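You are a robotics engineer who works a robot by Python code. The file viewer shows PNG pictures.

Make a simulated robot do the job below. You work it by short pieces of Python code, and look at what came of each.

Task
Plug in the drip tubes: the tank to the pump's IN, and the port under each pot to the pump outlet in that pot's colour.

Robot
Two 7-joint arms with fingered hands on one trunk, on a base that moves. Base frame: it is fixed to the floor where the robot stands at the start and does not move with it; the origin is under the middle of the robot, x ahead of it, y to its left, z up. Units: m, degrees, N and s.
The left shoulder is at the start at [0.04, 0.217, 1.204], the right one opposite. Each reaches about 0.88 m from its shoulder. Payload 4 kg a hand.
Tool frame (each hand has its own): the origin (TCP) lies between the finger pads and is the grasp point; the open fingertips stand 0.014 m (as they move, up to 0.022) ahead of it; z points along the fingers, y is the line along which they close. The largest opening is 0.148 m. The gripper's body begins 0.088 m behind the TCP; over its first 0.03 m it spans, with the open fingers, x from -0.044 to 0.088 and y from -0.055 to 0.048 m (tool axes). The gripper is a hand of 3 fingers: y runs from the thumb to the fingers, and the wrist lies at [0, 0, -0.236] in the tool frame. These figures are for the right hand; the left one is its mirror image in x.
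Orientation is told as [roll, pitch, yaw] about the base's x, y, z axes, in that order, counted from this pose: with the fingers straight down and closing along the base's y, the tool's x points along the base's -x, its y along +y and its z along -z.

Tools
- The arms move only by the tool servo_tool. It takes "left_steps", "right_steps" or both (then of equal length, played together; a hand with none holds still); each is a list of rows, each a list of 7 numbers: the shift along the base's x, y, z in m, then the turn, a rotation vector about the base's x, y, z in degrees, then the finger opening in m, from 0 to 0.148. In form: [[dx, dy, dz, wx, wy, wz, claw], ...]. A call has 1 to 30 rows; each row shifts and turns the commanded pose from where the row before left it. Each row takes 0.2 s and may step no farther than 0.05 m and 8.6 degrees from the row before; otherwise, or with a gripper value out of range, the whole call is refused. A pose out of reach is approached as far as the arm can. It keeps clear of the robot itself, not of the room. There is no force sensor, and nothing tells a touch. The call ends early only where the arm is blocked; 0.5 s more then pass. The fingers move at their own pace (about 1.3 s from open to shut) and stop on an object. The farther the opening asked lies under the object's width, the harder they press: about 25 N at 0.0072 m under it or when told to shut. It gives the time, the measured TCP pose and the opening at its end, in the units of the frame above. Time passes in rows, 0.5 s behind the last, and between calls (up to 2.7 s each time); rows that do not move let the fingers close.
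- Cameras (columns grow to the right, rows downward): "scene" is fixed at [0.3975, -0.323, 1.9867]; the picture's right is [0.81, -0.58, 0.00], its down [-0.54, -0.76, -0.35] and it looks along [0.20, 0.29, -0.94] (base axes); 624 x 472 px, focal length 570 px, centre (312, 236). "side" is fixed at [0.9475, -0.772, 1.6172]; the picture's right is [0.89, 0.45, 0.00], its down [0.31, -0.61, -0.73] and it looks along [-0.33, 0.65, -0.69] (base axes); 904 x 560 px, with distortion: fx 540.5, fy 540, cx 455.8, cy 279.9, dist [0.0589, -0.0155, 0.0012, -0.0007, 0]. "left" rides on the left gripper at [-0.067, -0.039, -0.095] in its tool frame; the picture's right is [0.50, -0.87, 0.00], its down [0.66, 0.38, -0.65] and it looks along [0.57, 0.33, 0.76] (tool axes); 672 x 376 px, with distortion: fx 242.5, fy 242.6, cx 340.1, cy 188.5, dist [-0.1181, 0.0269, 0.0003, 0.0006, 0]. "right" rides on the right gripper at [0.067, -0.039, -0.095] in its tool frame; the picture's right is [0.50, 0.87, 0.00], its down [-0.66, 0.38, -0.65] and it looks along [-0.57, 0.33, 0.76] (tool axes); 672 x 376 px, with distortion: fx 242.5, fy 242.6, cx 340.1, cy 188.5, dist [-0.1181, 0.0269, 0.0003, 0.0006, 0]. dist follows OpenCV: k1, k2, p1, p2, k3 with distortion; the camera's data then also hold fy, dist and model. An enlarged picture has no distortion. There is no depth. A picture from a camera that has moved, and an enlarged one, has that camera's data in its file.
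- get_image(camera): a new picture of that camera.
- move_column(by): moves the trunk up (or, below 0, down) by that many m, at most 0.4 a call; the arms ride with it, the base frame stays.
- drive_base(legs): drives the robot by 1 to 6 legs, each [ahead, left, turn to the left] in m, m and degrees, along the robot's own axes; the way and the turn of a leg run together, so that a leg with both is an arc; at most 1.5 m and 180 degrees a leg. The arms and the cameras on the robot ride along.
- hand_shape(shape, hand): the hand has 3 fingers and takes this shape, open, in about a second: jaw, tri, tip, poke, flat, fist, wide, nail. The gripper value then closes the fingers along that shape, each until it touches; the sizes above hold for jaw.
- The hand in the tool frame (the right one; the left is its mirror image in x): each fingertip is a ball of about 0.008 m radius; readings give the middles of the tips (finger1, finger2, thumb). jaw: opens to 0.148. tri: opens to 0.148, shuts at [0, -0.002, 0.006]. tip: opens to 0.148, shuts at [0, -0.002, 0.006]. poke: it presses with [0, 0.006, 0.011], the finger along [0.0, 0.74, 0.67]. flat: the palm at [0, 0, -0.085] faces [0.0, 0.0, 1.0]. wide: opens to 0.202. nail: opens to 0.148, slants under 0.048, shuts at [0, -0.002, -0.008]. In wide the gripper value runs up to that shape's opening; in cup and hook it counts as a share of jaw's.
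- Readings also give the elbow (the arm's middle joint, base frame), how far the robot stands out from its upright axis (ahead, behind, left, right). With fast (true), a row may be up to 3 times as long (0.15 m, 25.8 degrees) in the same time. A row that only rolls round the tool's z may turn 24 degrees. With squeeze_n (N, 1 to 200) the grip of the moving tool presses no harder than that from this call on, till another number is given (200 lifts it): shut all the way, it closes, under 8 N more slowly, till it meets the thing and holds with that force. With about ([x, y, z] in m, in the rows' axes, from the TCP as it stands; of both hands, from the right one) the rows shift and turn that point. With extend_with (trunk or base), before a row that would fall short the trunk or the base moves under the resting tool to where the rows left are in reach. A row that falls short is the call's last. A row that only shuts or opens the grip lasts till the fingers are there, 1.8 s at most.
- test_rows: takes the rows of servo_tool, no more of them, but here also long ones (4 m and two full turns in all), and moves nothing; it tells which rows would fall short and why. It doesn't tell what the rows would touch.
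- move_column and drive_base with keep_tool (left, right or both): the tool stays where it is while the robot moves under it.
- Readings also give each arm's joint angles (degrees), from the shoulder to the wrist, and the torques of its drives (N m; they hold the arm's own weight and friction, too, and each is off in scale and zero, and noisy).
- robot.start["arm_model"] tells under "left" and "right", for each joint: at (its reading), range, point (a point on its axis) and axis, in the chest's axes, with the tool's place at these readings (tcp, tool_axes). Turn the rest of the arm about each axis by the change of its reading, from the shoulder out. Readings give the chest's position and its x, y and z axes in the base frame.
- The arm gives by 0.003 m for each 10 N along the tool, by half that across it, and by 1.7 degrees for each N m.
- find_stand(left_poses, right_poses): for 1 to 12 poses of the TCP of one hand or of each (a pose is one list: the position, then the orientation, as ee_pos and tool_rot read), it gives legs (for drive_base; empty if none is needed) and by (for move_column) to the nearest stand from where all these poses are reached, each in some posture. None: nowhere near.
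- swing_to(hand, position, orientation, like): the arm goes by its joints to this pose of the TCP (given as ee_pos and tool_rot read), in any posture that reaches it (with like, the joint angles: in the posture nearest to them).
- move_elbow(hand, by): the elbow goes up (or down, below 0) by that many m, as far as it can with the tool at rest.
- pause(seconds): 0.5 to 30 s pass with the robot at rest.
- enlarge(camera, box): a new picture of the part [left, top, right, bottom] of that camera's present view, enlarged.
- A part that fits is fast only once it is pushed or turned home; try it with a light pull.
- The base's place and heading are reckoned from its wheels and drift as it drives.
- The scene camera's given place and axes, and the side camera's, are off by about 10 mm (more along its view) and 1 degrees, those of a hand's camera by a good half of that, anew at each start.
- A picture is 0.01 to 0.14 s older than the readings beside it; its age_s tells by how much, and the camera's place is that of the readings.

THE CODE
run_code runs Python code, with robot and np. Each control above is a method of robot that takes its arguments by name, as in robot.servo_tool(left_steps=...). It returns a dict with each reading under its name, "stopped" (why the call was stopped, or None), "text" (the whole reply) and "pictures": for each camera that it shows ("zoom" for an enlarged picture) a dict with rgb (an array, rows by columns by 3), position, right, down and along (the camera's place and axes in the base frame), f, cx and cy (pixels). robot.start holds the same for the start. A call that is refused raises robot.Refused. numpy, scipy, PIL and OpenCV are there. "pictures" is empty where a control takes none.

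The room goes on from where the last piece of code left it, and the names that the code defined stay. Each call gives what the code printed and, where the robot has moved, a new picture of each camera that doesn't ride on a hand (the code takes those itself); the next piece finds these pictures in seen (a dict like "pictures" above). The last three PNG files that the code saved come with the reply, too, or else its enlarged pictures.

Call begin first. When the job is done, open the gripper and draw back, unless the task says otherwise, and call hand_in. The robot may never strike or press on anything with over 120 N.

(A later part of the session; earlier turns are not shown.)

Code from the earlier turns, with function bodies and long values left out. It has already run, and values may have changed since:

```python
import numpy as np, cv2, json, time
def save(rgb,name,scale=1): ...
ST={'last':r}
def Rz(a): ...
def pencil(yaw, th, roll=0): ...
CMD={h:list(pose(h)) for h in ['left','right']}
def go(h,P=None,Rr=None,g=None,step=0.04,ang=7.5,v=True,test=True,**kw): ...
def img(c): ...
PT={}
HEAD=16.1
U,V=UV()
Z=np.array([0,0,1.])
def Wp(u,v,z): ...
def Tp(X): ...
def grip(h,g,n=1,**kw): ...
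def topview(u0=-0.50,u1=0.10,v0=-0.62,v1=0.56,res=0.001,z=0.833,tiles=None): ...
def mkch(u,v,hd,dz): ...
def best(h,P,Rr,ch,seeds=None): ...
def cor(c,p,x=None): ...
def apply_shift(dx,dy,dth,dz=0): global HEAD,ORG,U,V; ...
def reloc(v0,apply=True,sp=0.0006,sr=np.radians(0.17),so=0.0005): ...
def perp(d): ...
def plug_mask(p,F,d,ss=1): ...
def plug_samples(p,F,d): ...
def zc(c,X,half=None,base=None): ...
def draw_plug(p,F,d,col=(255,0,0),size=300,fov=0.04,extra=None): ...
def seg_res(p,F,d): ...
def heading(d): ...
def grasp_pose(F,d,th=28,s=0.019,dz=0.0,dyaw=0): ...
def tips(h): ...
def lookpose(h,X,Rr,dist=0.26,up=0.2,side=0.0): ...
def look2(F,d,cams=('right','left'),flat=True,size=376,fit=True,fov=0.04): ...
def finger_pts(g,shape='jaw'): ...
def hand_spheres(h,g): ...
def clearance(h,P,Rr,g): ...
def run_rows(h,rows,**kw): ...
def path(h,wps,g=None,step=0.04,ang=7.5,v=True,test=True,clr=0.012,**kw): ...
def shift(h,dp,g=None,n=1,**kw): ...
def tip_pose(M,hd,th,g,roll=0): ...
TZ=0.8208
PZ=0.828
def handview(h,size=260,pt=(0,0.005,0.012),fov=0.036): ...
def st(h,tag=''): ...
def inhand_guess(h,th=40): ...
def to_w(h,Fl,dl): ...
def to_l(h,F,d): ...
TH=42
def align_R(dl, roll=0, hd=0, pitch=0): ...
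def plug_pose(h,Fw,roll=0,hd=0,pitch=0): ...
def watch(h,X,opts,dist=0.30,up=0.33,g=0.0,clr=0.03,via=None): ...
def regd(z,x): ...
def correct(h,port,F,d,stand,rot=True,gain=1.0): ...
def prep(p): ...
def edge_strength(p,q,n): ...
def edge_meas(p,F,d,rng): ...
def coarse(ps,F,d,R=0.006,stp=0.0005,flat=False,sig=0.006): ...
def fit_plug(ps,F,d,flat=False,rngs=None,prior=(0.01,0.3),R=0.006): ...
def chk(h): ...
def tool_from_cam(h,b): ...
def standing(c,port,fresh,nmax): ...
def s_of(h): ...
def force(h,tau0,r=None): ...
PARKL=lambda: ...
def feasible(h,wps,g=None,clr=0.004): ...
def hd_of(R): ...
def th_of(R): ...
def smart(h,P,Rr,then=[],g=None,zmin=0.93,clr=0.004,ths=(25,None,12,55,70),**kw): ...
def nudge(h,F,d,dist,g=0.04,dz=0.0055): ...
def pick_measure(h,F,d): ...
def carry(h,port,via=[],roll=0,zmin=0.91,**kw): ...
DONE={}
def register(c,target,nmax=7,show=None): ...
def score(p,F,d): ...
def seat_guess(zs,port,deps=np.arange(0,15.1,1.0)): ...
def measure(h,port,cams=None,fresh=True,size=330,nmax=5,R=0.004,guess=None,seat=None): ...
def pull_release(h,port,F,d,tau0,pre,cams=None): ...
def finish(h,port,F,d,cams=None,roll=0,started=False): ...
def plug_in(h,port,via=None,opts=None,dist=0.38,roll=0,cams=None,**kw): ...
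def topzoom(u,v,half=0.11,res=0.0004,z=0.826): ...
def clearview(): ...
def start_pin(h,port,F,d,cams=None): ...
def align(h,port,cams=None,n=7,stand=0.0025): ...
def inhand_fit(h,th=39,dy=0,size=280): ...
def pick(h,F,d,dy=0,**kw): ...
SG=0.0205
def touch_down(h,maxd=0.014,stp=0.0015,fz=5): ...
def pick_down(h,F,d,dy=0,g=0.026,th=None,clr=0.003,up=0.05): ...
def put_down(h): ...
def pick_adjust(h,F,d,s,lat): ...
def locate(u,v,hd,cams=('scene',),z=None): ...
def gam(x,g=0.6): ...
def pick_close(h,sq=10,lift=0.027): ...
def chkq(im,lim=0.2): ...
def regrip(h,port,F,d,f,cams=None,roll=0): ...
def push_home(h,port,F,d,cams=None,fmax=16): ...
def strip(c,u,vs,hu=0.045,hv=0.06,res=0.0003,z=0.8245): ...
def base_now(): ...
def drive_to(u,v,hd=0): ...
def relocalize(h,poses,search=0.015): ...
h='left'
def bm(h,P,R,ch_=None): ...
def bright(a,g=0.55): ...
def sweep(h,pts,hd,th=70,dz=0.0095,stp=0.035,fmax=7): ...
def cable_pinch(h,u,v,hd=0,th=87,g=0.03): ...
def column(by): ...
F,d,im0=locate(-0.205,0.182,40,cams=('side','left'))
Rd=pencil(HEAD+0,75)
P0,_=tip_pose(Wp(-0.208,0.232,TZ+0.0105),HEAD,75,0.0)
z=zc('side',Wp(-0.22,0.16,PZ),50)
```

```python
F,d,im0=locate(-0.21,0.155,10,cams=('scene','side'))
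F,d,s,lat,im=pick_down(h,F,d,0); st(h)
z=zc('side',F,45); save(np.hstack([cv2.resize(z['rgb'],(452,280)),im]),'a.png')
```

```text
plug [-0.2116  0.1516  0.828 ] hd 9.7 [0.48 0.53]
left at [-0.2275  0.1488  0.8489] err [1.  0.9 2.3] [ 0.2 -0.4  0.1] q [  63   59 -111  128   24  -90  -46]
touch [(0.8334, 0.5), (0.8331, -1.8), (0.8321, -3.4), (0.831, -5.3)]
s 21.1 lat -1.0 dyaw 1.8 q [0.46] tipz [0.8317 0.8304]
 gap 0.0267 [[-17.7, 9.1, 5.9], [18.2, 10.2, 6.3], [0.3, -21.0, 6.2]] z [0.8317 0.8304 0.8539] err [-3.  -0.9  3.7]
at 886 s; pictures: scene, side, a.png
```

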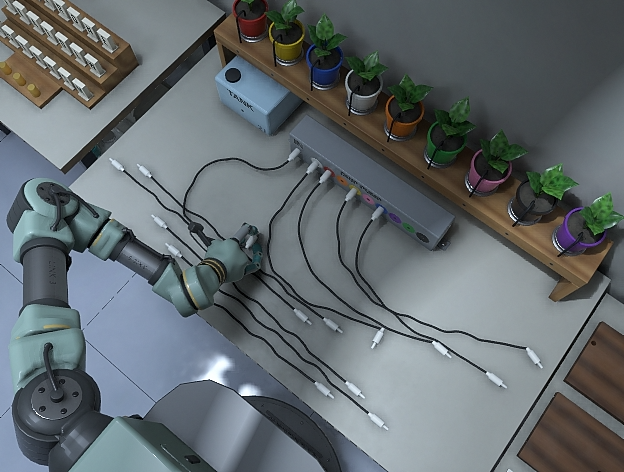

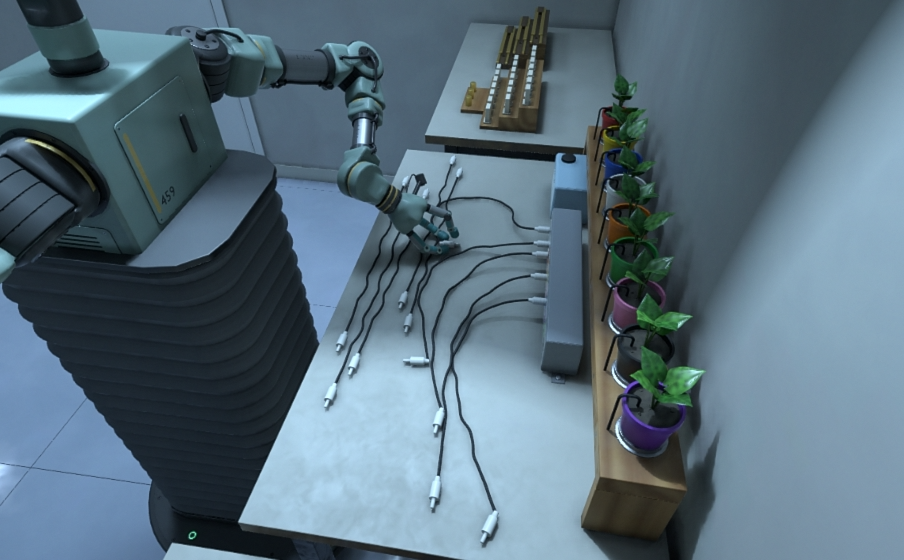

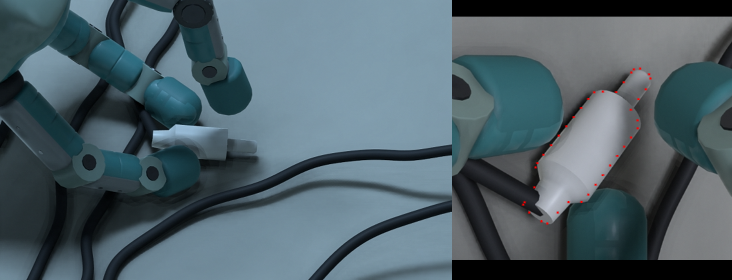

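```python
tau0=ST['last'][h+'_joint torques']; shift(h,-0.002*Z); print(force(h,tau0)); st(h)
F,d,s,lat,im0=pick_measure(h,F,d)
pick_close(h); im,q=inhand_fit(h,39,0)
z=zc('side',F+0.02*Z,45); save(np.hstack([im0,cv2.resize(z['rgb'],(452,280)),im]),'a.png')
```

```text
[ 3.2 -0.4 -3.3]
 gap 0.0261 [[-17.7, 9.1, 5.9], [18.2, 10.2, 6.3], [0.3, -21.0, 6.2]] z [0.8319 0.8306 0.8541] err [-1.   0.9  5.9]
s 18.8 lat -1.3 dyaw 1.9 q [0.47] tipz [0.8319 0.8306]
0.02 gap 0.0203 [[-13.8, 3.0, 3.6], [13.8, 4.9, 4.7], [0.5, -12.3, 3.2]] z [0.8343 0.8319 0.8458] err [-0.9  1.4  3.8]
0.013 gap 0.0166 [[-14.0, 1.9, 4.5], [12.9, 4.8, 4.4], [0.1, -8.5, 2.6]] z [0.8339 0.8317 0.8429] err [-1.1  1.1  4.3]
up gap 0.0142 [[-13.9, 7.7, 6.0], [15.3, 7.8, 7.0], [-0.7, -13.5, 5.9]] z [0.8533 0.8525 0.8691] err [-0.2  1.8  2. ]
inhand [ 3.5 -4.5 20. ] yaw 0.0 th 49.0 [0.25] s [18.4 17.8  2.5]
at 892 s; pictures: scene, side, a.png
```

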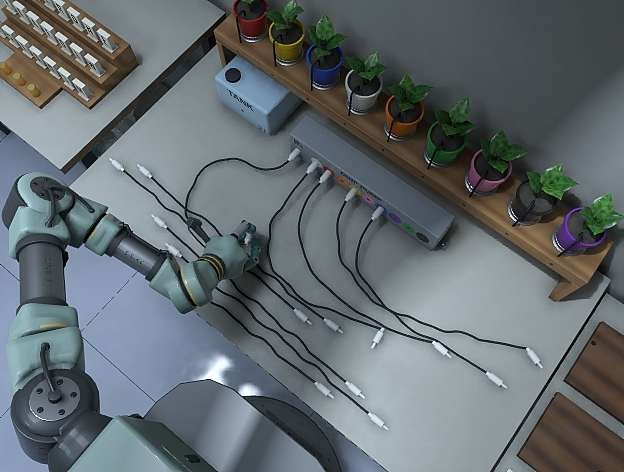

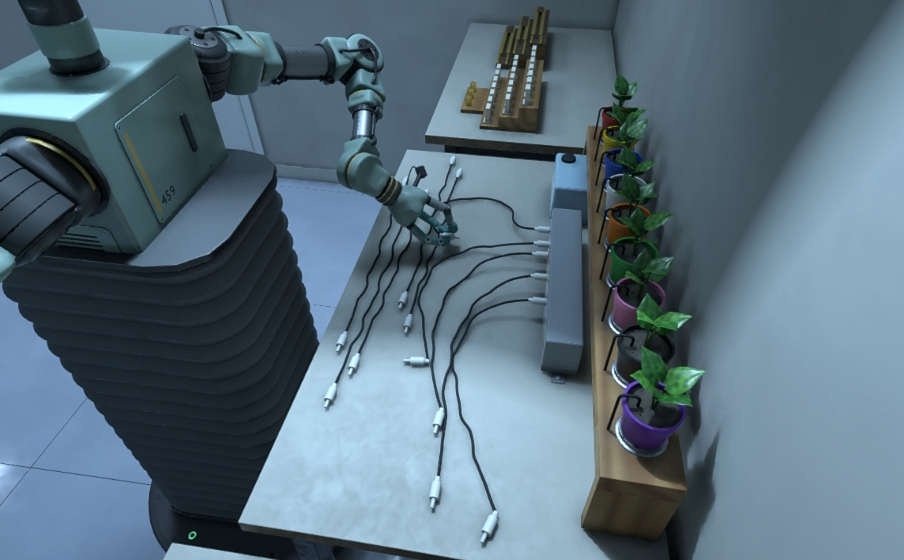

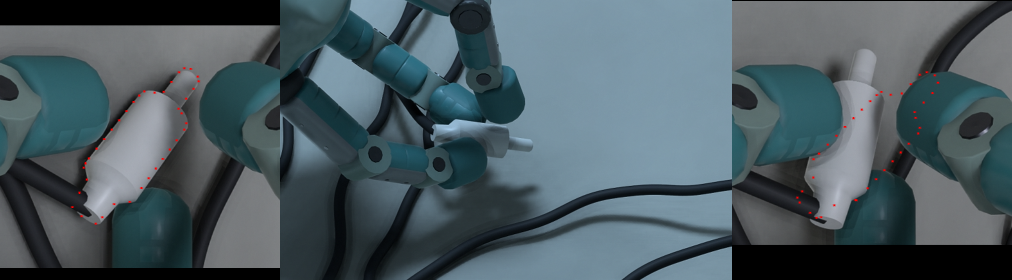

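```python
p,R=CMD[h]; R=R.copy()
path(h,[(Wp(-0.17,0.21,0.90),Rz(-5)@R),(Wp(-0.12,0.30,0.93),Rz(-8)@R)],step=0.012,ang=3); st(h)
z=zc('side',Wp(-0.15,0.28,0.86),100); save(z['rgb'],'a.png')
path(h,[(Wp(-0.10,0.40,0.92),Rz(-5)@R),(Wp(-0.09,0.44,0.88),Rz(-0)@R)],step=0.012,ang=3); st(h)
z=zc('side',Wp(-0.15,0.33,0.86),100); save(z['rgb'],'b.png')
```

```text
left at [-0.1204  0.3002  0.9305] err [-0.5  0.1  0.5] [-0.2 -0.2  0.3] q [  87   73 -115  104   38  -37  -97]
 gap 0.0138 [[-12.6, 7.1, 6.5], [12.4, 6.8, 5.6], [0.3, -15.2, 6.0]] z [0.9208 0.9217 0.9378] err [-0.5  0.1  0.5]
left at [-0.0905  0.4404  0.8803] err [-0.6  0.2  0.3] [ 0.2 -0.2 -0.1] q [  82   68 -120   73   45  -12 -112]
 gap 0.0138 [[-12.6, 7.1, 6.5], [12.4, 6.8, 5.6], [0.3, -15.2, 6.0]] z [0.8707 0.8715 0.8877] err [-0.6  0.2  0.3]
at 900 s; pictures: scene, side, a.png, b.png
```

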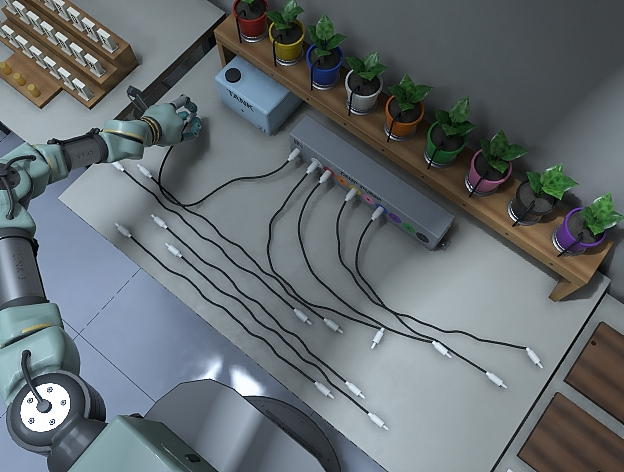

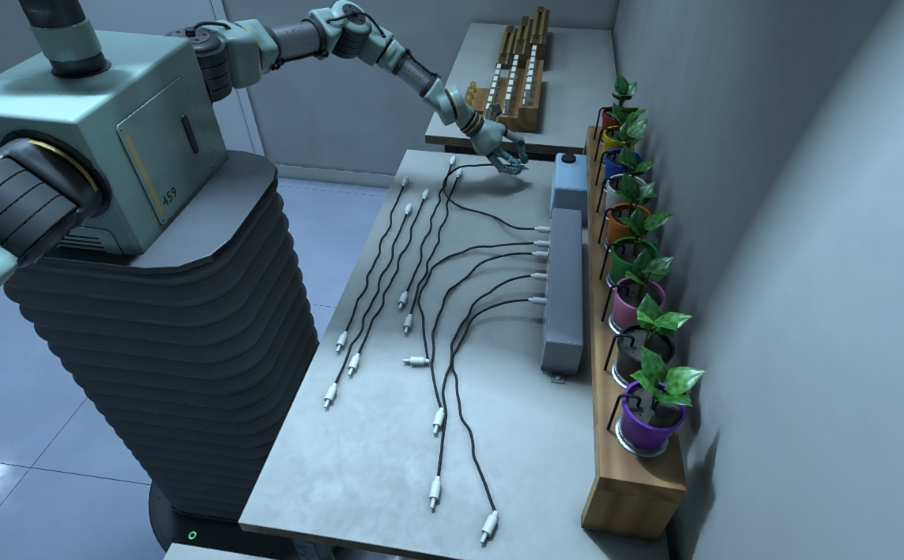

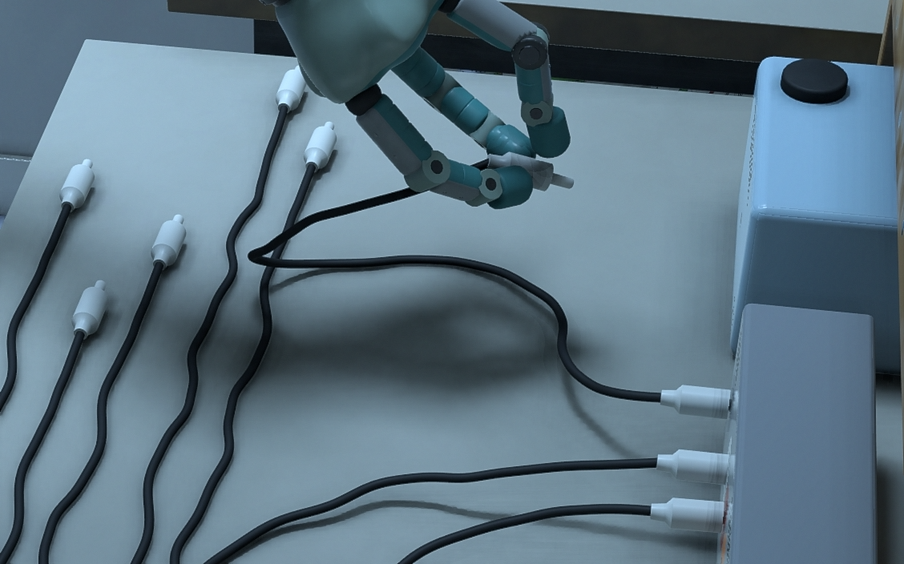

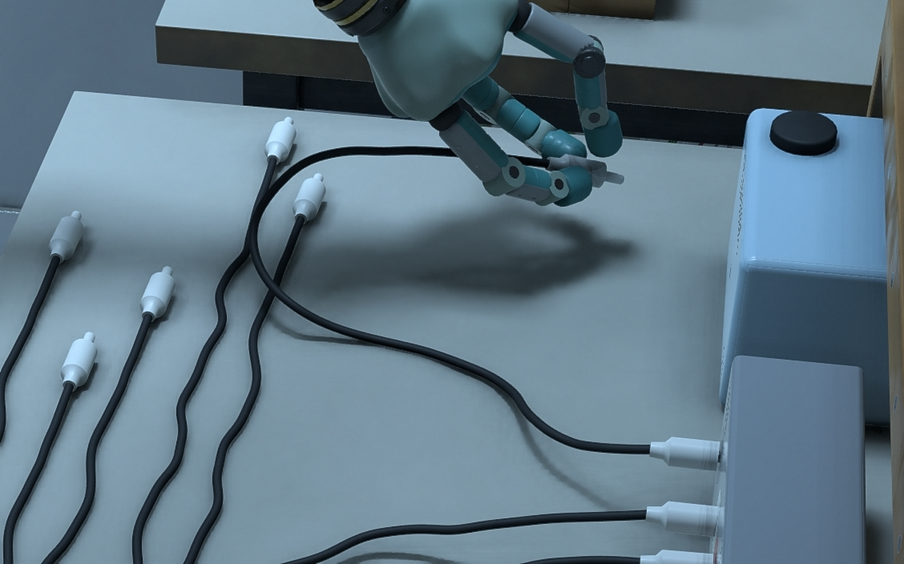

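```python
P,Rr=tip_pose(Wp(-0.09,0.385,TZ+0.008),HEAD+2,TH,0.026)
path(h,[(P+0.016*Z,Rr)],step=0.012,ang=3,clr=0.002); st(h)
shift(h,-0.008*Z,n=3); st(h); grip(h,0.026)
print(touch_down(h))
M=tips(h)[:2].mean(0); d=Rz(2)@U
F,d,s,lat,im=pick_measure(h,M+0.018*d,d); st(h)
z=zc('side',F,45); save(np.hstack([cv2.resize(z['rgb'],(452,280)),im]),'a.png')
```

```text
left at [-0.0889  0.387   0.8583] err [-1.9  1.5  1.7] [0.2 0.2 0.2] q [  76   67 -114   77   37  -12 -111]
 gap 0.0129 [[-12.6, 7.1, 6.5], [12.4, 6.8, 5.6], [0.3, -15.2, 6.0]] z [0.8487 0.8495 0.8656] err [-1.9  1.5  1.7]
 gap 0.0134 [[-12.6, 7.1, 6.5], [12.4, 6.8, 5.6], [0.3, -15.2, 6.0]] z [0.8397 0.8404 0.8565] err [-0.5  0.5  0.7]
[(0.8355, 0.0), (0.8364, -0.5), (0.8344, 2.4), (0.8321, -0.3), (0.8312, 1.3), (0.8294, 0.7), (0.8282, -0.9), (0.8288, -1.8), (0.8295, -4.7)]
s 20.7 lat -0.4 dyaw -4.7 q [0.22] tipz [0.8295 0.8295]
 gap 0.0264 [[-17.8, 9.0, 4.8], [17.2, 8.5, 5.1], [0.8, -21.4, 6.5]] z [0.8295 0.8295 0.8509] err [-1.6  0.5  4.2]
at 911 s; pictures: scene, side, a.png
```

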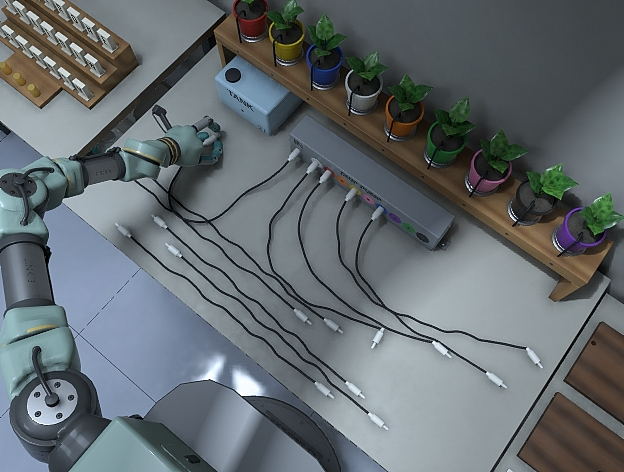

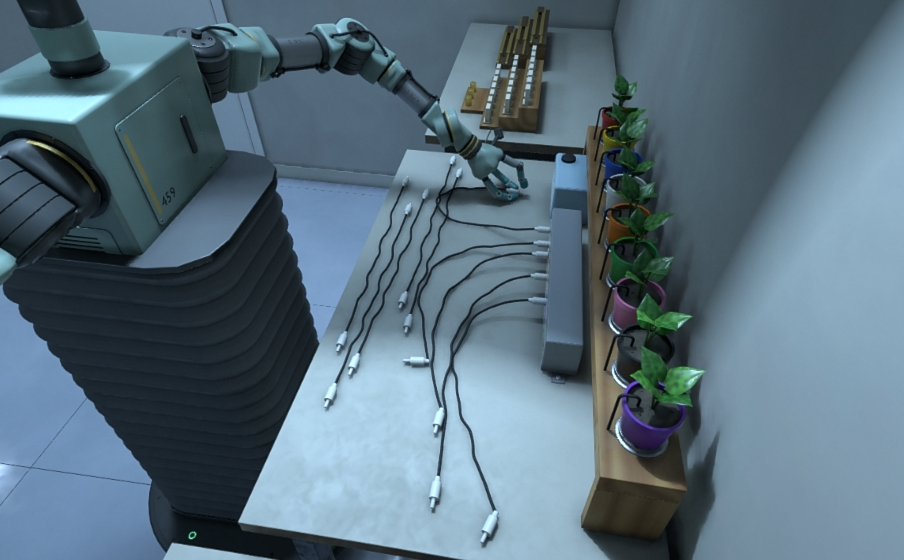

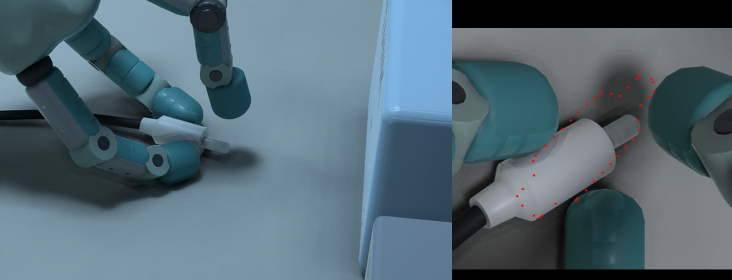

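```python
def fit2(F,d,cams,hds=(0,-12,-24,12,24),back=(0,0.006),flat=False,size=300):
    zs=[zc(c,F-0.01*d,90) if c in('left','right') else zc(c,F) for c in cams]; best_=None
    for dh in hds:
        for bk in back:
            F1,d1,q=fit_plug(zs,F-bk*d,Rz(dh)@d,flat=flat,prior=(0.004,0.15),R=0.006)
            if best_ is None or sum(q)>sum(best_[2]): best_=(F1,d1,q)
        if min(best_[2])>0.42: break
    F,d,q=best_; print(Tp(F),'hd %.1f pitch %.1f'%(heading(d)-HEAD,np.degrees(np.arcsin(d[2]))),q)
    return F,d,np.hstack([draw_plug(z,F,d,size=size,fov=0.04) for z in zs])
F,d,im=fit2(F,d,('left','side','scene')); save(im,'a.png'); print(Tp(tips(h)))
```

```text
[-0.082   0.3831  0.8276] hd -18.1 pitch 0.4 [0.42 0.41 0.43]
[[-0.092   0.4037  0.8295]
 [-0.0901  0.3688  0.8295]
 [-0.0697  0.3859  0.8509]]
at 911 s; pictures: a.png
```

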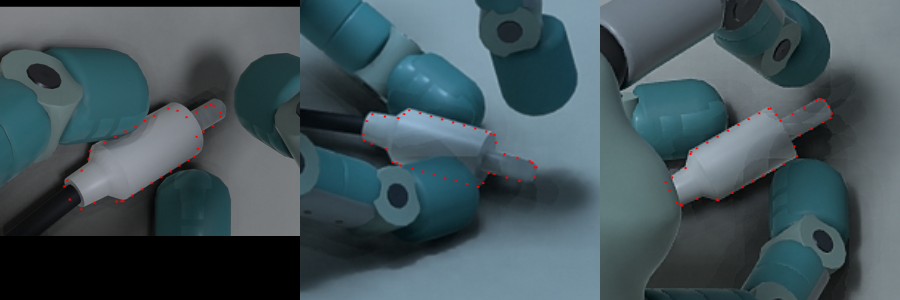

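```python
shift(h,0.025*Z,n=3)
F,d,im=fit2(F,d,('left','side'),hds=(0,-10,10),back=(0,),flat=True)
ok=pick(h,F,d,dy=5); print(ok)
```

```text
[-0.0818  0.3848  0.8276] hd -17.8 pitch -0.0 [0.39 0.08]
left at [-0.0994  0.3913  0.8468] err [-2.7  0.   0.2] [-0.   0.1  0.3] q [  81   64 -129   65   17   16 -108]
touch [(0.8324, -0.9), (0.8307, -0.4), (0.8296, -1.2), (0.8285, -0.9), (0.8284, -2.3), (0.8284, -4.6), (0.8287, -7.5)]
s 19.7 lat -1.3 dyaw -5.4 q [0.52] tipz [0.8293 0.8281]
0.02 gap 0.0206 [[-13.2, 3.1, 4.0], [13.6, 3.4, 3.5], [-0.5, -13.0, 4.4]] z [0.8294 0.8295 0.8411] err [-1.  -0.7  1.9]
0.013 gap 0.0175 [[-11.7, 2.7, 3.9], [13.0, 2.5, 4.1], [0.5, -10.8, 3.2]] z [0.8297 0.8297 0.8402] err [-0.6 -0.6  2.8]
up gap 0.016 [[-11.5, 4.7, 3.8], [12.9, 5.8, 3.6], [0.2, -9.3, 3.2]] z [0.8534 0.8527 0.8642] err [-2.4 -0.4  0.9]
inhand [-0.1 -7.1 16.5] yaw 2.3 th 40.1 [0.39] s [17.8 17.6  8.7]
True
at 924 s; pictures: scene, side, c.png
```

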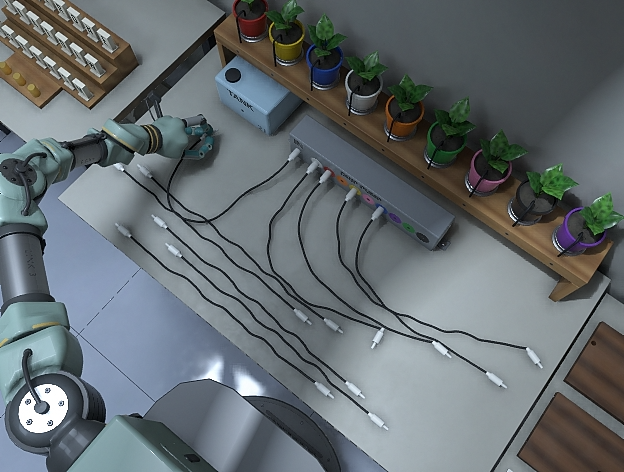

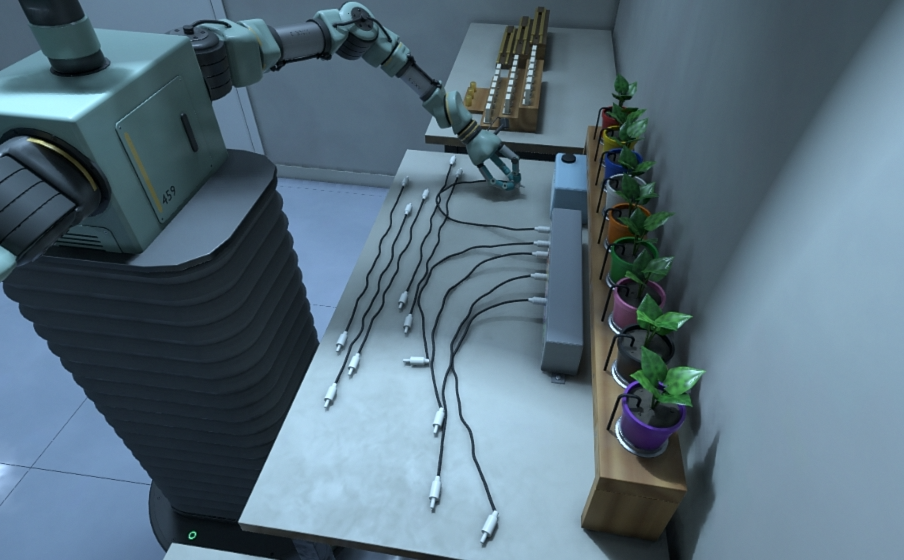

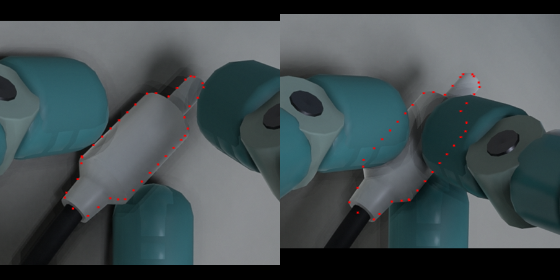

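```python
carry(h,'tank',via=[],zmin=0.88,ths=(None,))
F,d,im=measure(h,'tank',('left','side','scene'),R=0.005,size=300); save(im,'a.png'); save(img('left')['rgb'],'b.png')
```

```text
left at [-0.038   0.3639  0.8655] err [-0.8 -0.5 -0.5] [-0.1  0.1 -0.1] q [  80   58 -122   69   23   -9  -91]
 gap 0.0166 [[-12.8, 5.0, 3.6], [12.9, 5.8, 3.6], [-0.2, -11.5, 4.4]] z [0.8593 0.8588 0.8714] err [-0.8 -0.5 -0.5]
>> tip [-6.7 -1.5 -3.8] yaw -0.5 pitch -1.4 [0.41 0.37 0.17] IH [ 0.1 -6.4 17.3] [ 0.04 -0.62  0.78]
at 928 s; pictures: scene, side, a.png, b.png
```

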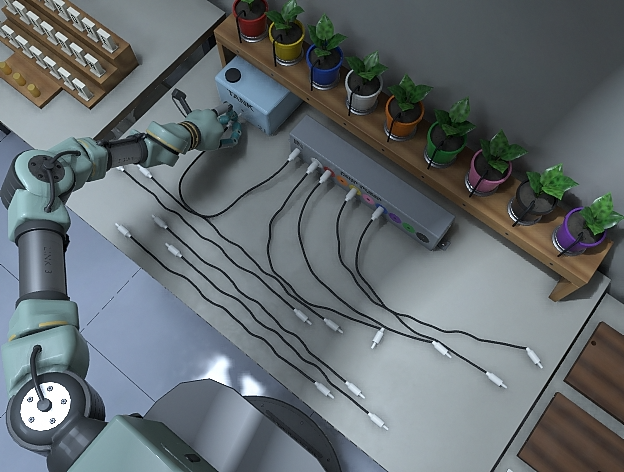

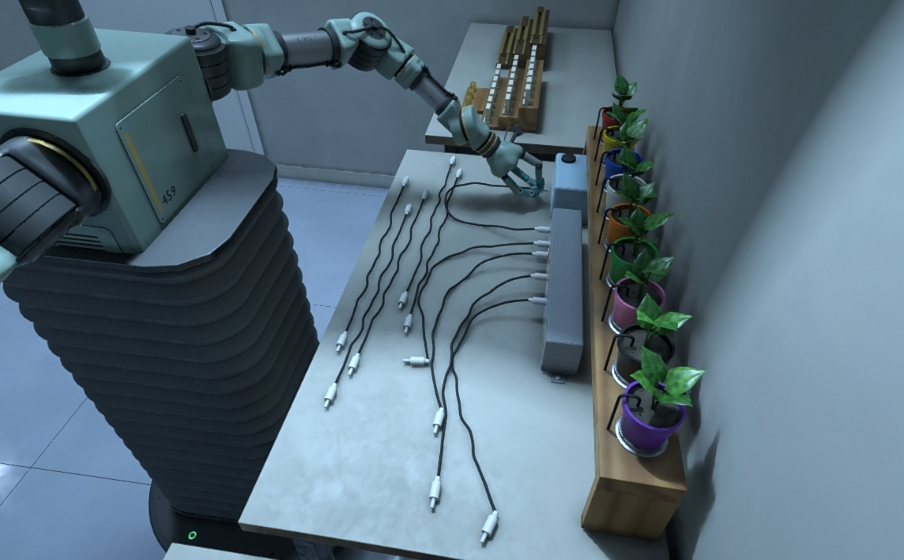

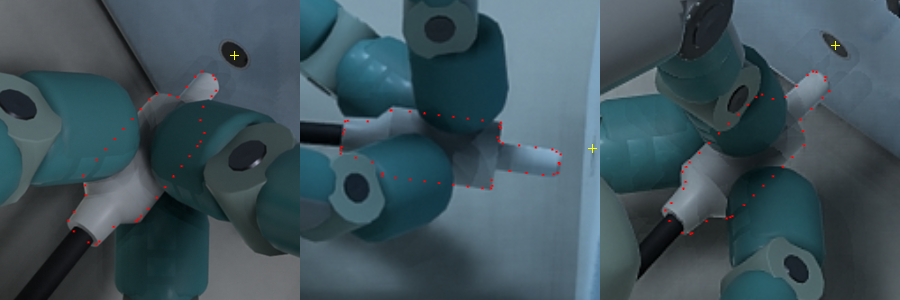

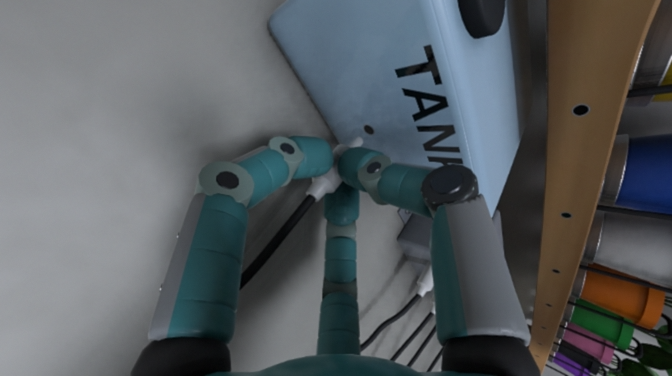

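```python
cams=('left','side','scene')
F,d,im=align(h,'tank',cams); save(im,'a.png')
F,d,im,tau0,f=start_pin(h,'tank',F,d,cams); save(im,'b.png')
```

```text
>> tip [-6.7 -1.5 -3.8] yaw -0.8 pitch -1.9 [0.41 0.34 0.2 ] IH [-0.1 -6.4 17. ] [ 0.05 -0.62  0.79]
>> tip [-2.2  0.9 -0.9] yaw 0.6 pitch -0.8 [0.28 0.4  0.12] IH [ 0.4 -6.4 18.2] [ 0.04 -0.61  0.79]
>> tip [-2.5  1.2  0.4] yaw 0.5 pitch 0.3 [0.22 0.35 0.2 ] IH [ 0.3 -6.3 18.5] [ 0.03 -0.62  0.79]
>> tip [-3.1 -0.7  0.7] yaw 0.5 pitch 1.2 [0.39 0.35 0.1 ] IH [ 0.3 -6.2 17.6] [ 0.03 -0.63  0.78]
>> tip [-2.1  0.7  0.1] yaw 0.5 pitch -0.3 [0.29 0.41 0.13] IH [ 0.4 -6.  18.3] [ 0.02 -0.62  0.79]
>> tip [-2.5 -0.8 -0.1] yaw 0.2 pitch -0.4 [0.34 0.36 0.12] IH [ 0.2 -5.8 17.7] [ 0.03 -0.62  0.79]
>> tip [-2.9  0.3 -0.2] yaw 0.1 pitch -0.9 [0.25 0.29 0.22] IH [ 0.3 -6.  18.2] [ 0.03 -0.61  0.79]
>> tip [ 3.2  0.3 -0.4] yaw -1.0 pitch -2.1 [0.18 0.32 0.19] IH [ 0.5 -6.2 18.2] [ 0.05 -0.59  0.8 ]
force [ 8.9  0.7 -4.1]
force [14.4  0.4 -5.4]
>> tip [ 8.6 -0.1 -0.1] yaw -0.4 pitch -0.5 [0.18 0.31 0.11] IH [ 0.5 -6.  17.7] [ 0.04 -0.62  0.79]
at 935 s; pictures: scene, side, a.png, b.png
```

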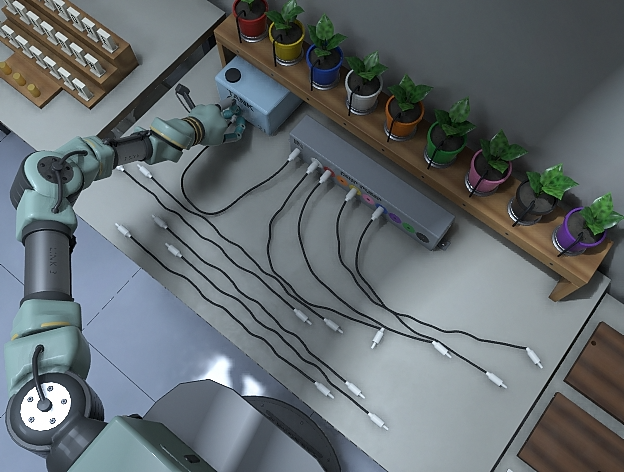

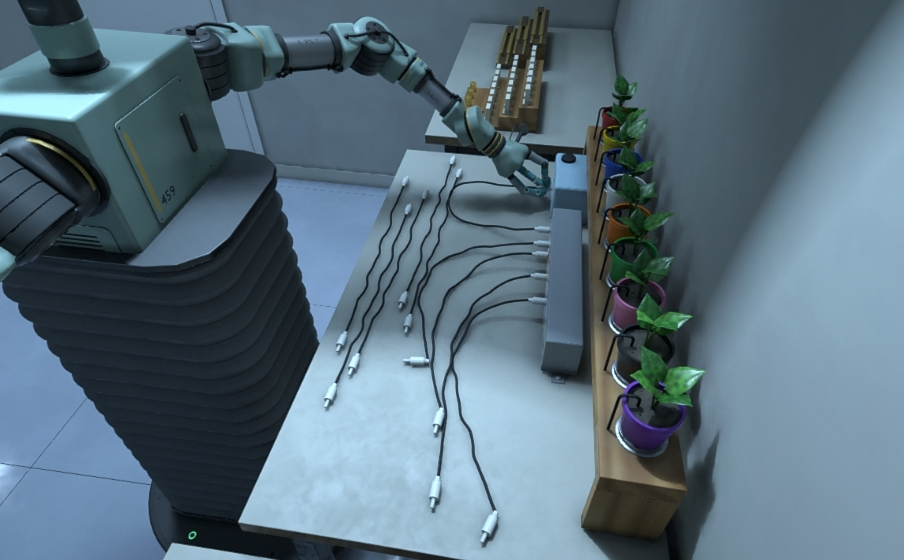

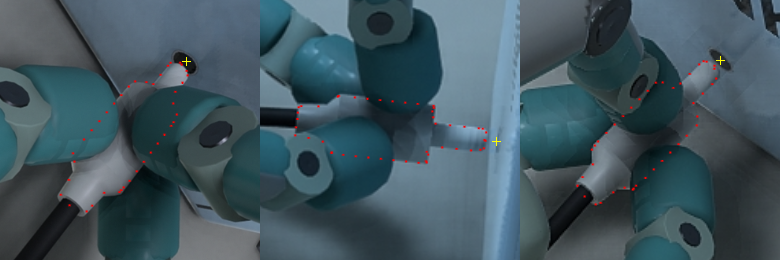

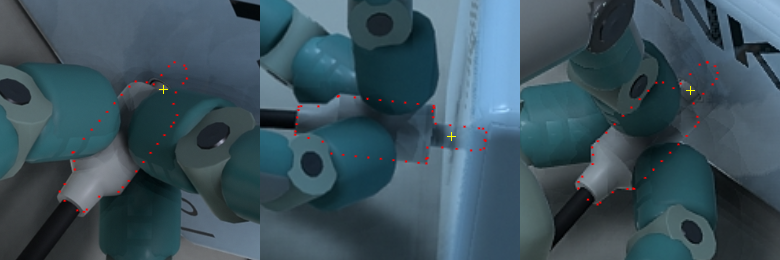

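```python
F,d,im=regrip(h,'tank',F,d,f*0.6,cams); save(im,'a.png')
F,d,im,tau0,pre=push_home(h,'tank',F,d,cams); save(im,'b.png'); print(pre)
```

```text
>> tip [ 8.4  0.4 -0.6] yaw -0.2 pitch -0.2 [0.31 0.38 0.3 ] IH [ 0.6 -6.6 19.3] [ 0.04 -0.62  0.79]
regrip gap 0.0206 [[-11.8, 6.6, 4.2], [13.5, 6.1, 3.7], [-0.2, -11.1, 2.1]] z [0.8594 0.8602 0.8748] err [-0.8 -0.3 -0.2]
>> tip [ 8.5  0.5 -0.7] yaw 0.5 pitch -3.6 [0.23 0.3  0.16] IH [-0.6 -9.1 20. ] [-0.01 -0.55  0.83]
s [21.7 22.1 13.8]
force [15.1  0.5 -3.4]
>> tip [13.9  1.1  0.2] yaw 2.4 pitch 2.2 [0.28 0.21 0.07] IH [-0.3 -8.  18.1] [-0.04 -0.64  0.77]
s [21.2 20.3 11.4]
0.006160357633440063
at 943 s; pictures: scene, side, a.png, b.png
```

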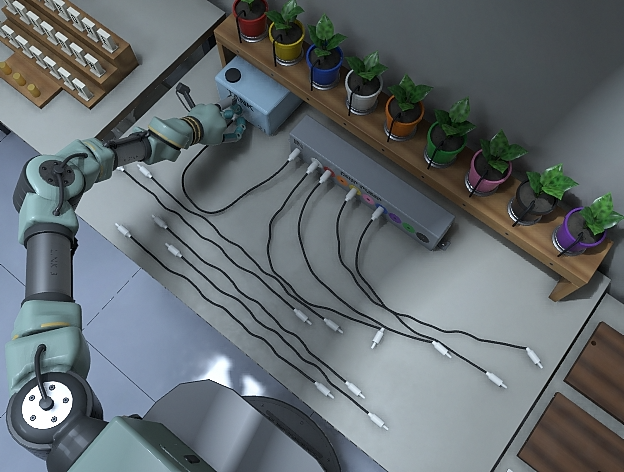

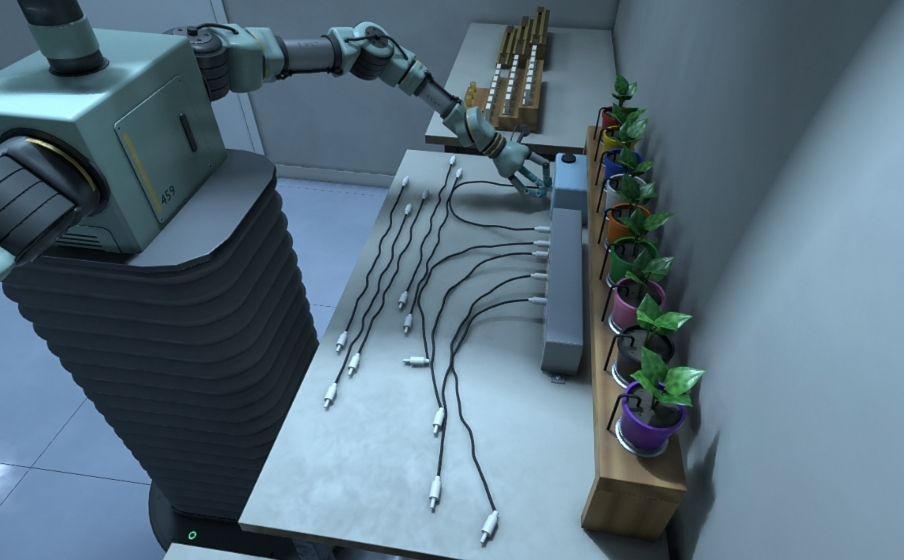

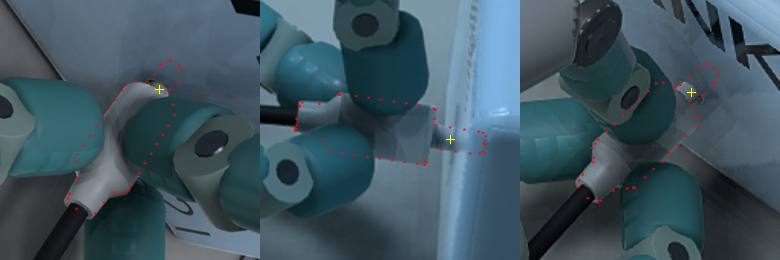

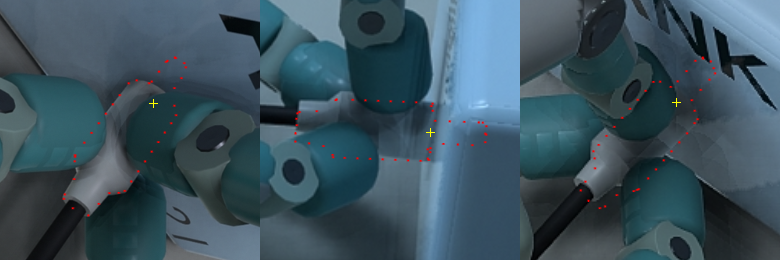

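```python
im=pull_release(h,'tank',F,d,tau0,pre,cams); save(im,'a.png'); print(DONE)
z=zc('side',PT['tank']-0.02*U,22); save(z['rgb'],'b.png')
```

```text
pull force [-6.7 -1.   2. ]
>> tip [14.4  0.8 -0.5] yaw 1.6 pitch -1.7 [0.19 0.23 0.11] IH [-1.  -9.1 20.1] [-0.03 -0.58  0.81]
>> tip [14.  -0.2  0.1] yaw -0.6 pitch -0.3 [0.29 0.41 0.34] IH [-2.6 14.6 73.8] [ 0.01 -0.6   0.8 ]
{'p_yellow': array([14.03, -0.2 ,  0.26]), 'p_red': array([14.  , -0.3 ,  0.07]), 'p_IN': array([14.  , -0.19,  0.36]), 'p_white': array([14.25,  0.22, -0.04]), 'tank': array([13.97, -0.16,  0.13])}
at 949 s; pictures: scene, side, a.png, b.png
```

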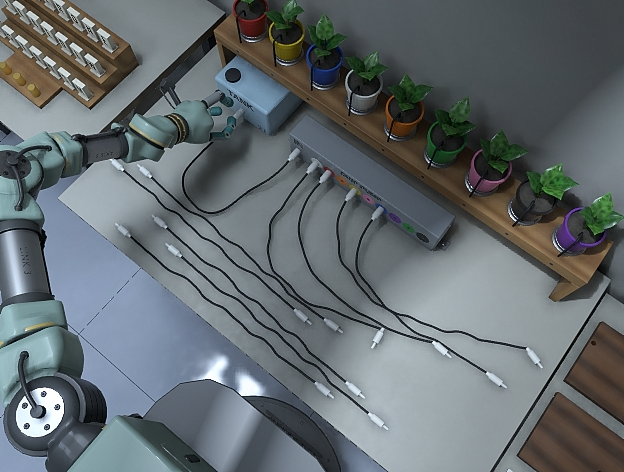

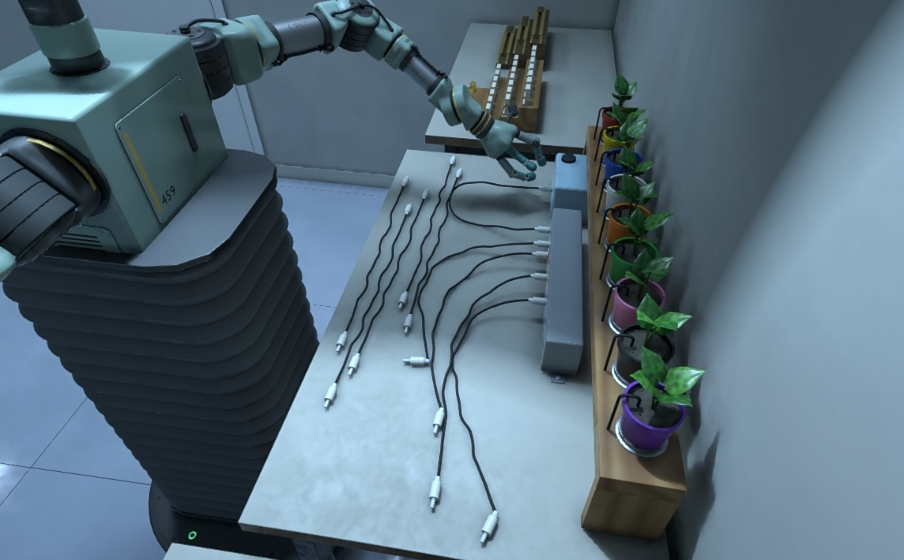

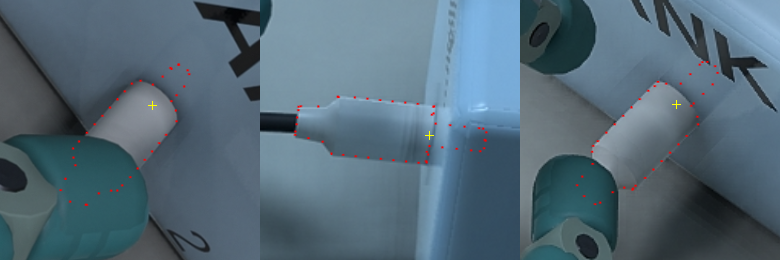

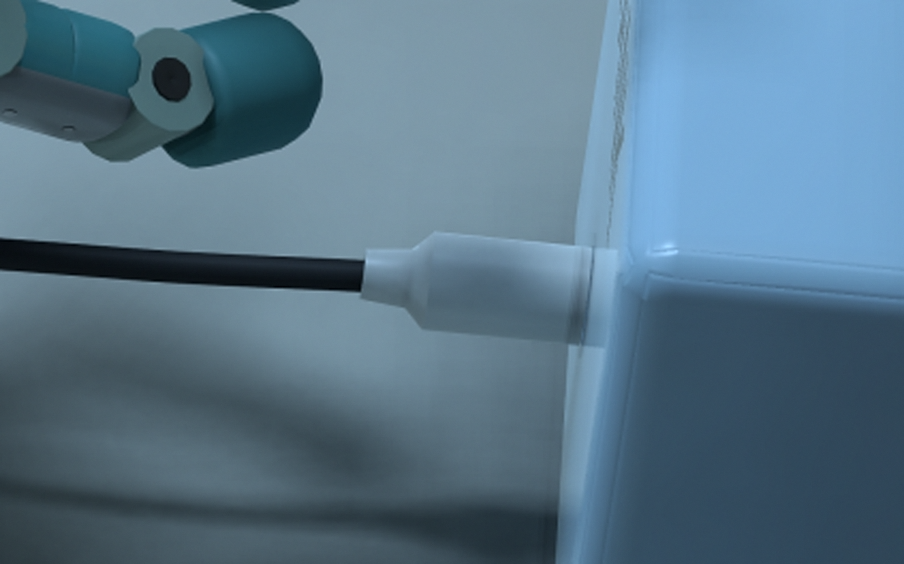

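```python
shift(h,-0.04*U+0.05*Z,n=3)
im=topview(-0.33,0.03,-0.53,0.2,res=0.0007,z=0.826); save(im,'a.png')
z=zc('side',Wp(-0.17,-0.30,PZ),70); save(z['rgb'],'b.png')
```

```text
at 950 s; pictures: scene, side, a.png, b.png
```

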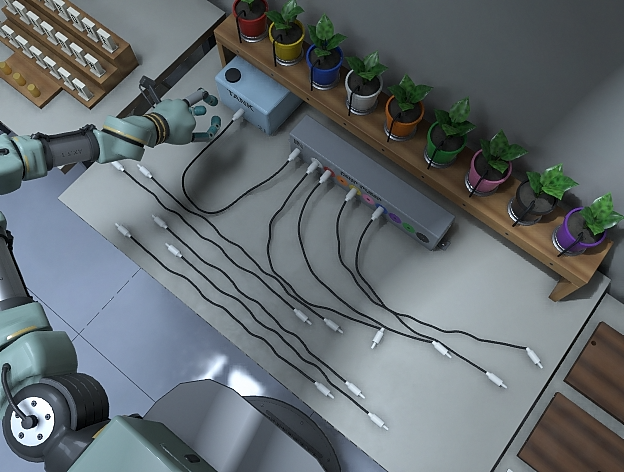

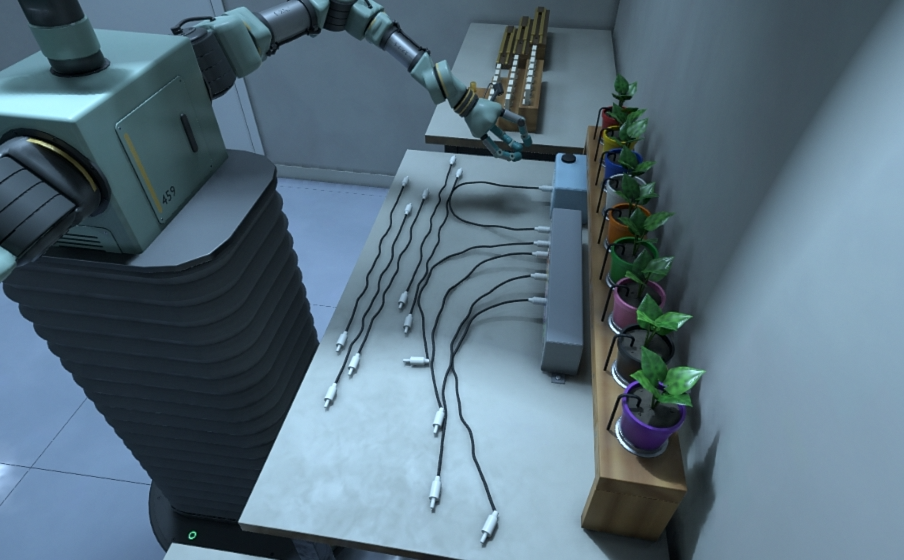

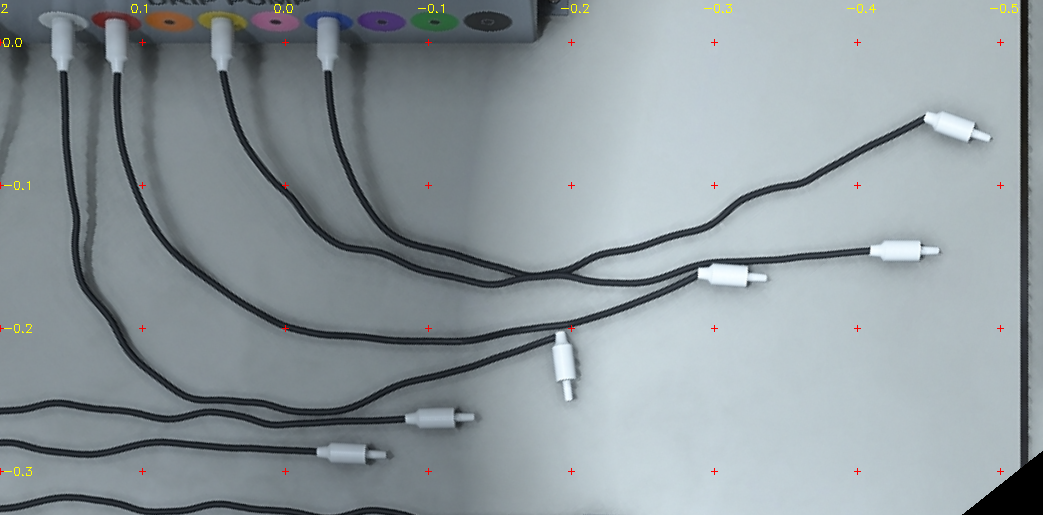

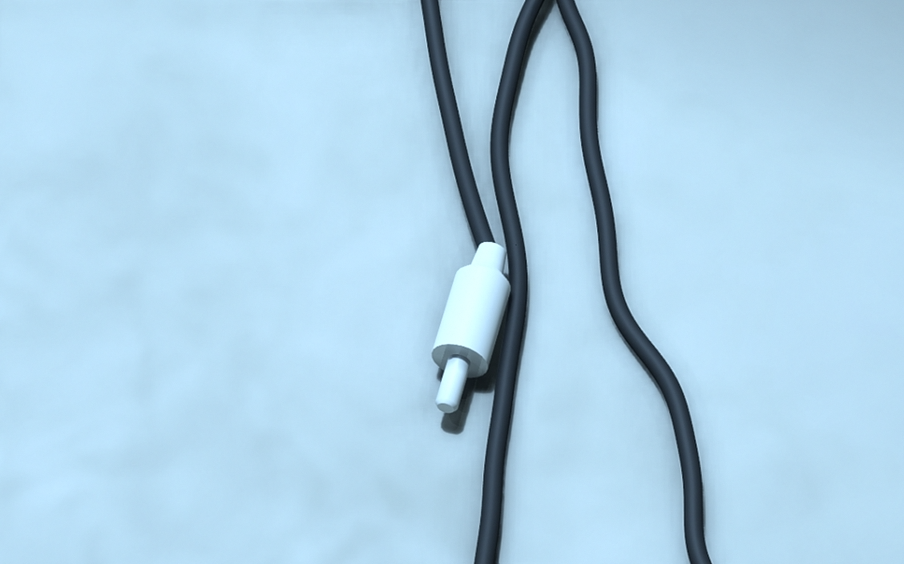

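```python
def nudge(h,F,d,dist,g=0.04,dz=0.0055,back=0.017,dy=0):
    n=np.cross(Z,d)*np.sign(dist)
    P,Rr=tip_pose(np.r_[(F-back*d)[:2],TZ+0.008+dz],heading(d)+dy,TH,g)
    smart(h,P+0.06*Z,Rr,then=[(P,Rr),(P+(abs(dist)+0.01)*n,Rr)],g=g,clr=0.002)
    go(h,P,Rr,clr=0.002,step=0.015,v=False); st(h)
    shift(h,(abs(dist)+0.010)*n,n=6); shift(h,-0.006*n); shift(h,0.04*Z,n=2)
    return F+abs(dist)*n
F,d,im=locate(-0.164,-0.322,-92)
go(h,Wp(-0.16,0.25,0.98),pencil(HEAD-5,45),clr=0.02,v=False)
column(-0.08); ch=mkch(-0.686,-0.148,0,-0.047)
F2=nudge(h,F,d,-0.05,dz=0.0068,back=0.022,dy=8)
z=zc('side',Wp(-0.19,-0.30,PZ),70); save(z['rgb'],'b.png')
```

```text
plug [-0.1638 -0.3226  0.828 ] hd -94.0 [0.73]
chest [0.1619, -0.314, 1.156] [array([-1.3,  0.7,  1.1]), array([ 1.8, -2.6,  0.6])]
left at [-0.1632 -0.3054  0.9096] err [-1.3 -0.2 -0.4] [-0.4  0.2  0.2] q [ 107    3 -135   87   11   17  -96]
 gap 0.0411 [[-25.8, 14.2, 5.6], [25.4, 13.8, 5.8], [1.0, -27.8, 6.0]] z [0.8346 0.8351 0.8659] err [-0.4  0.2 -0.9]
at 963 s; pictures: scene, side, b.png
```

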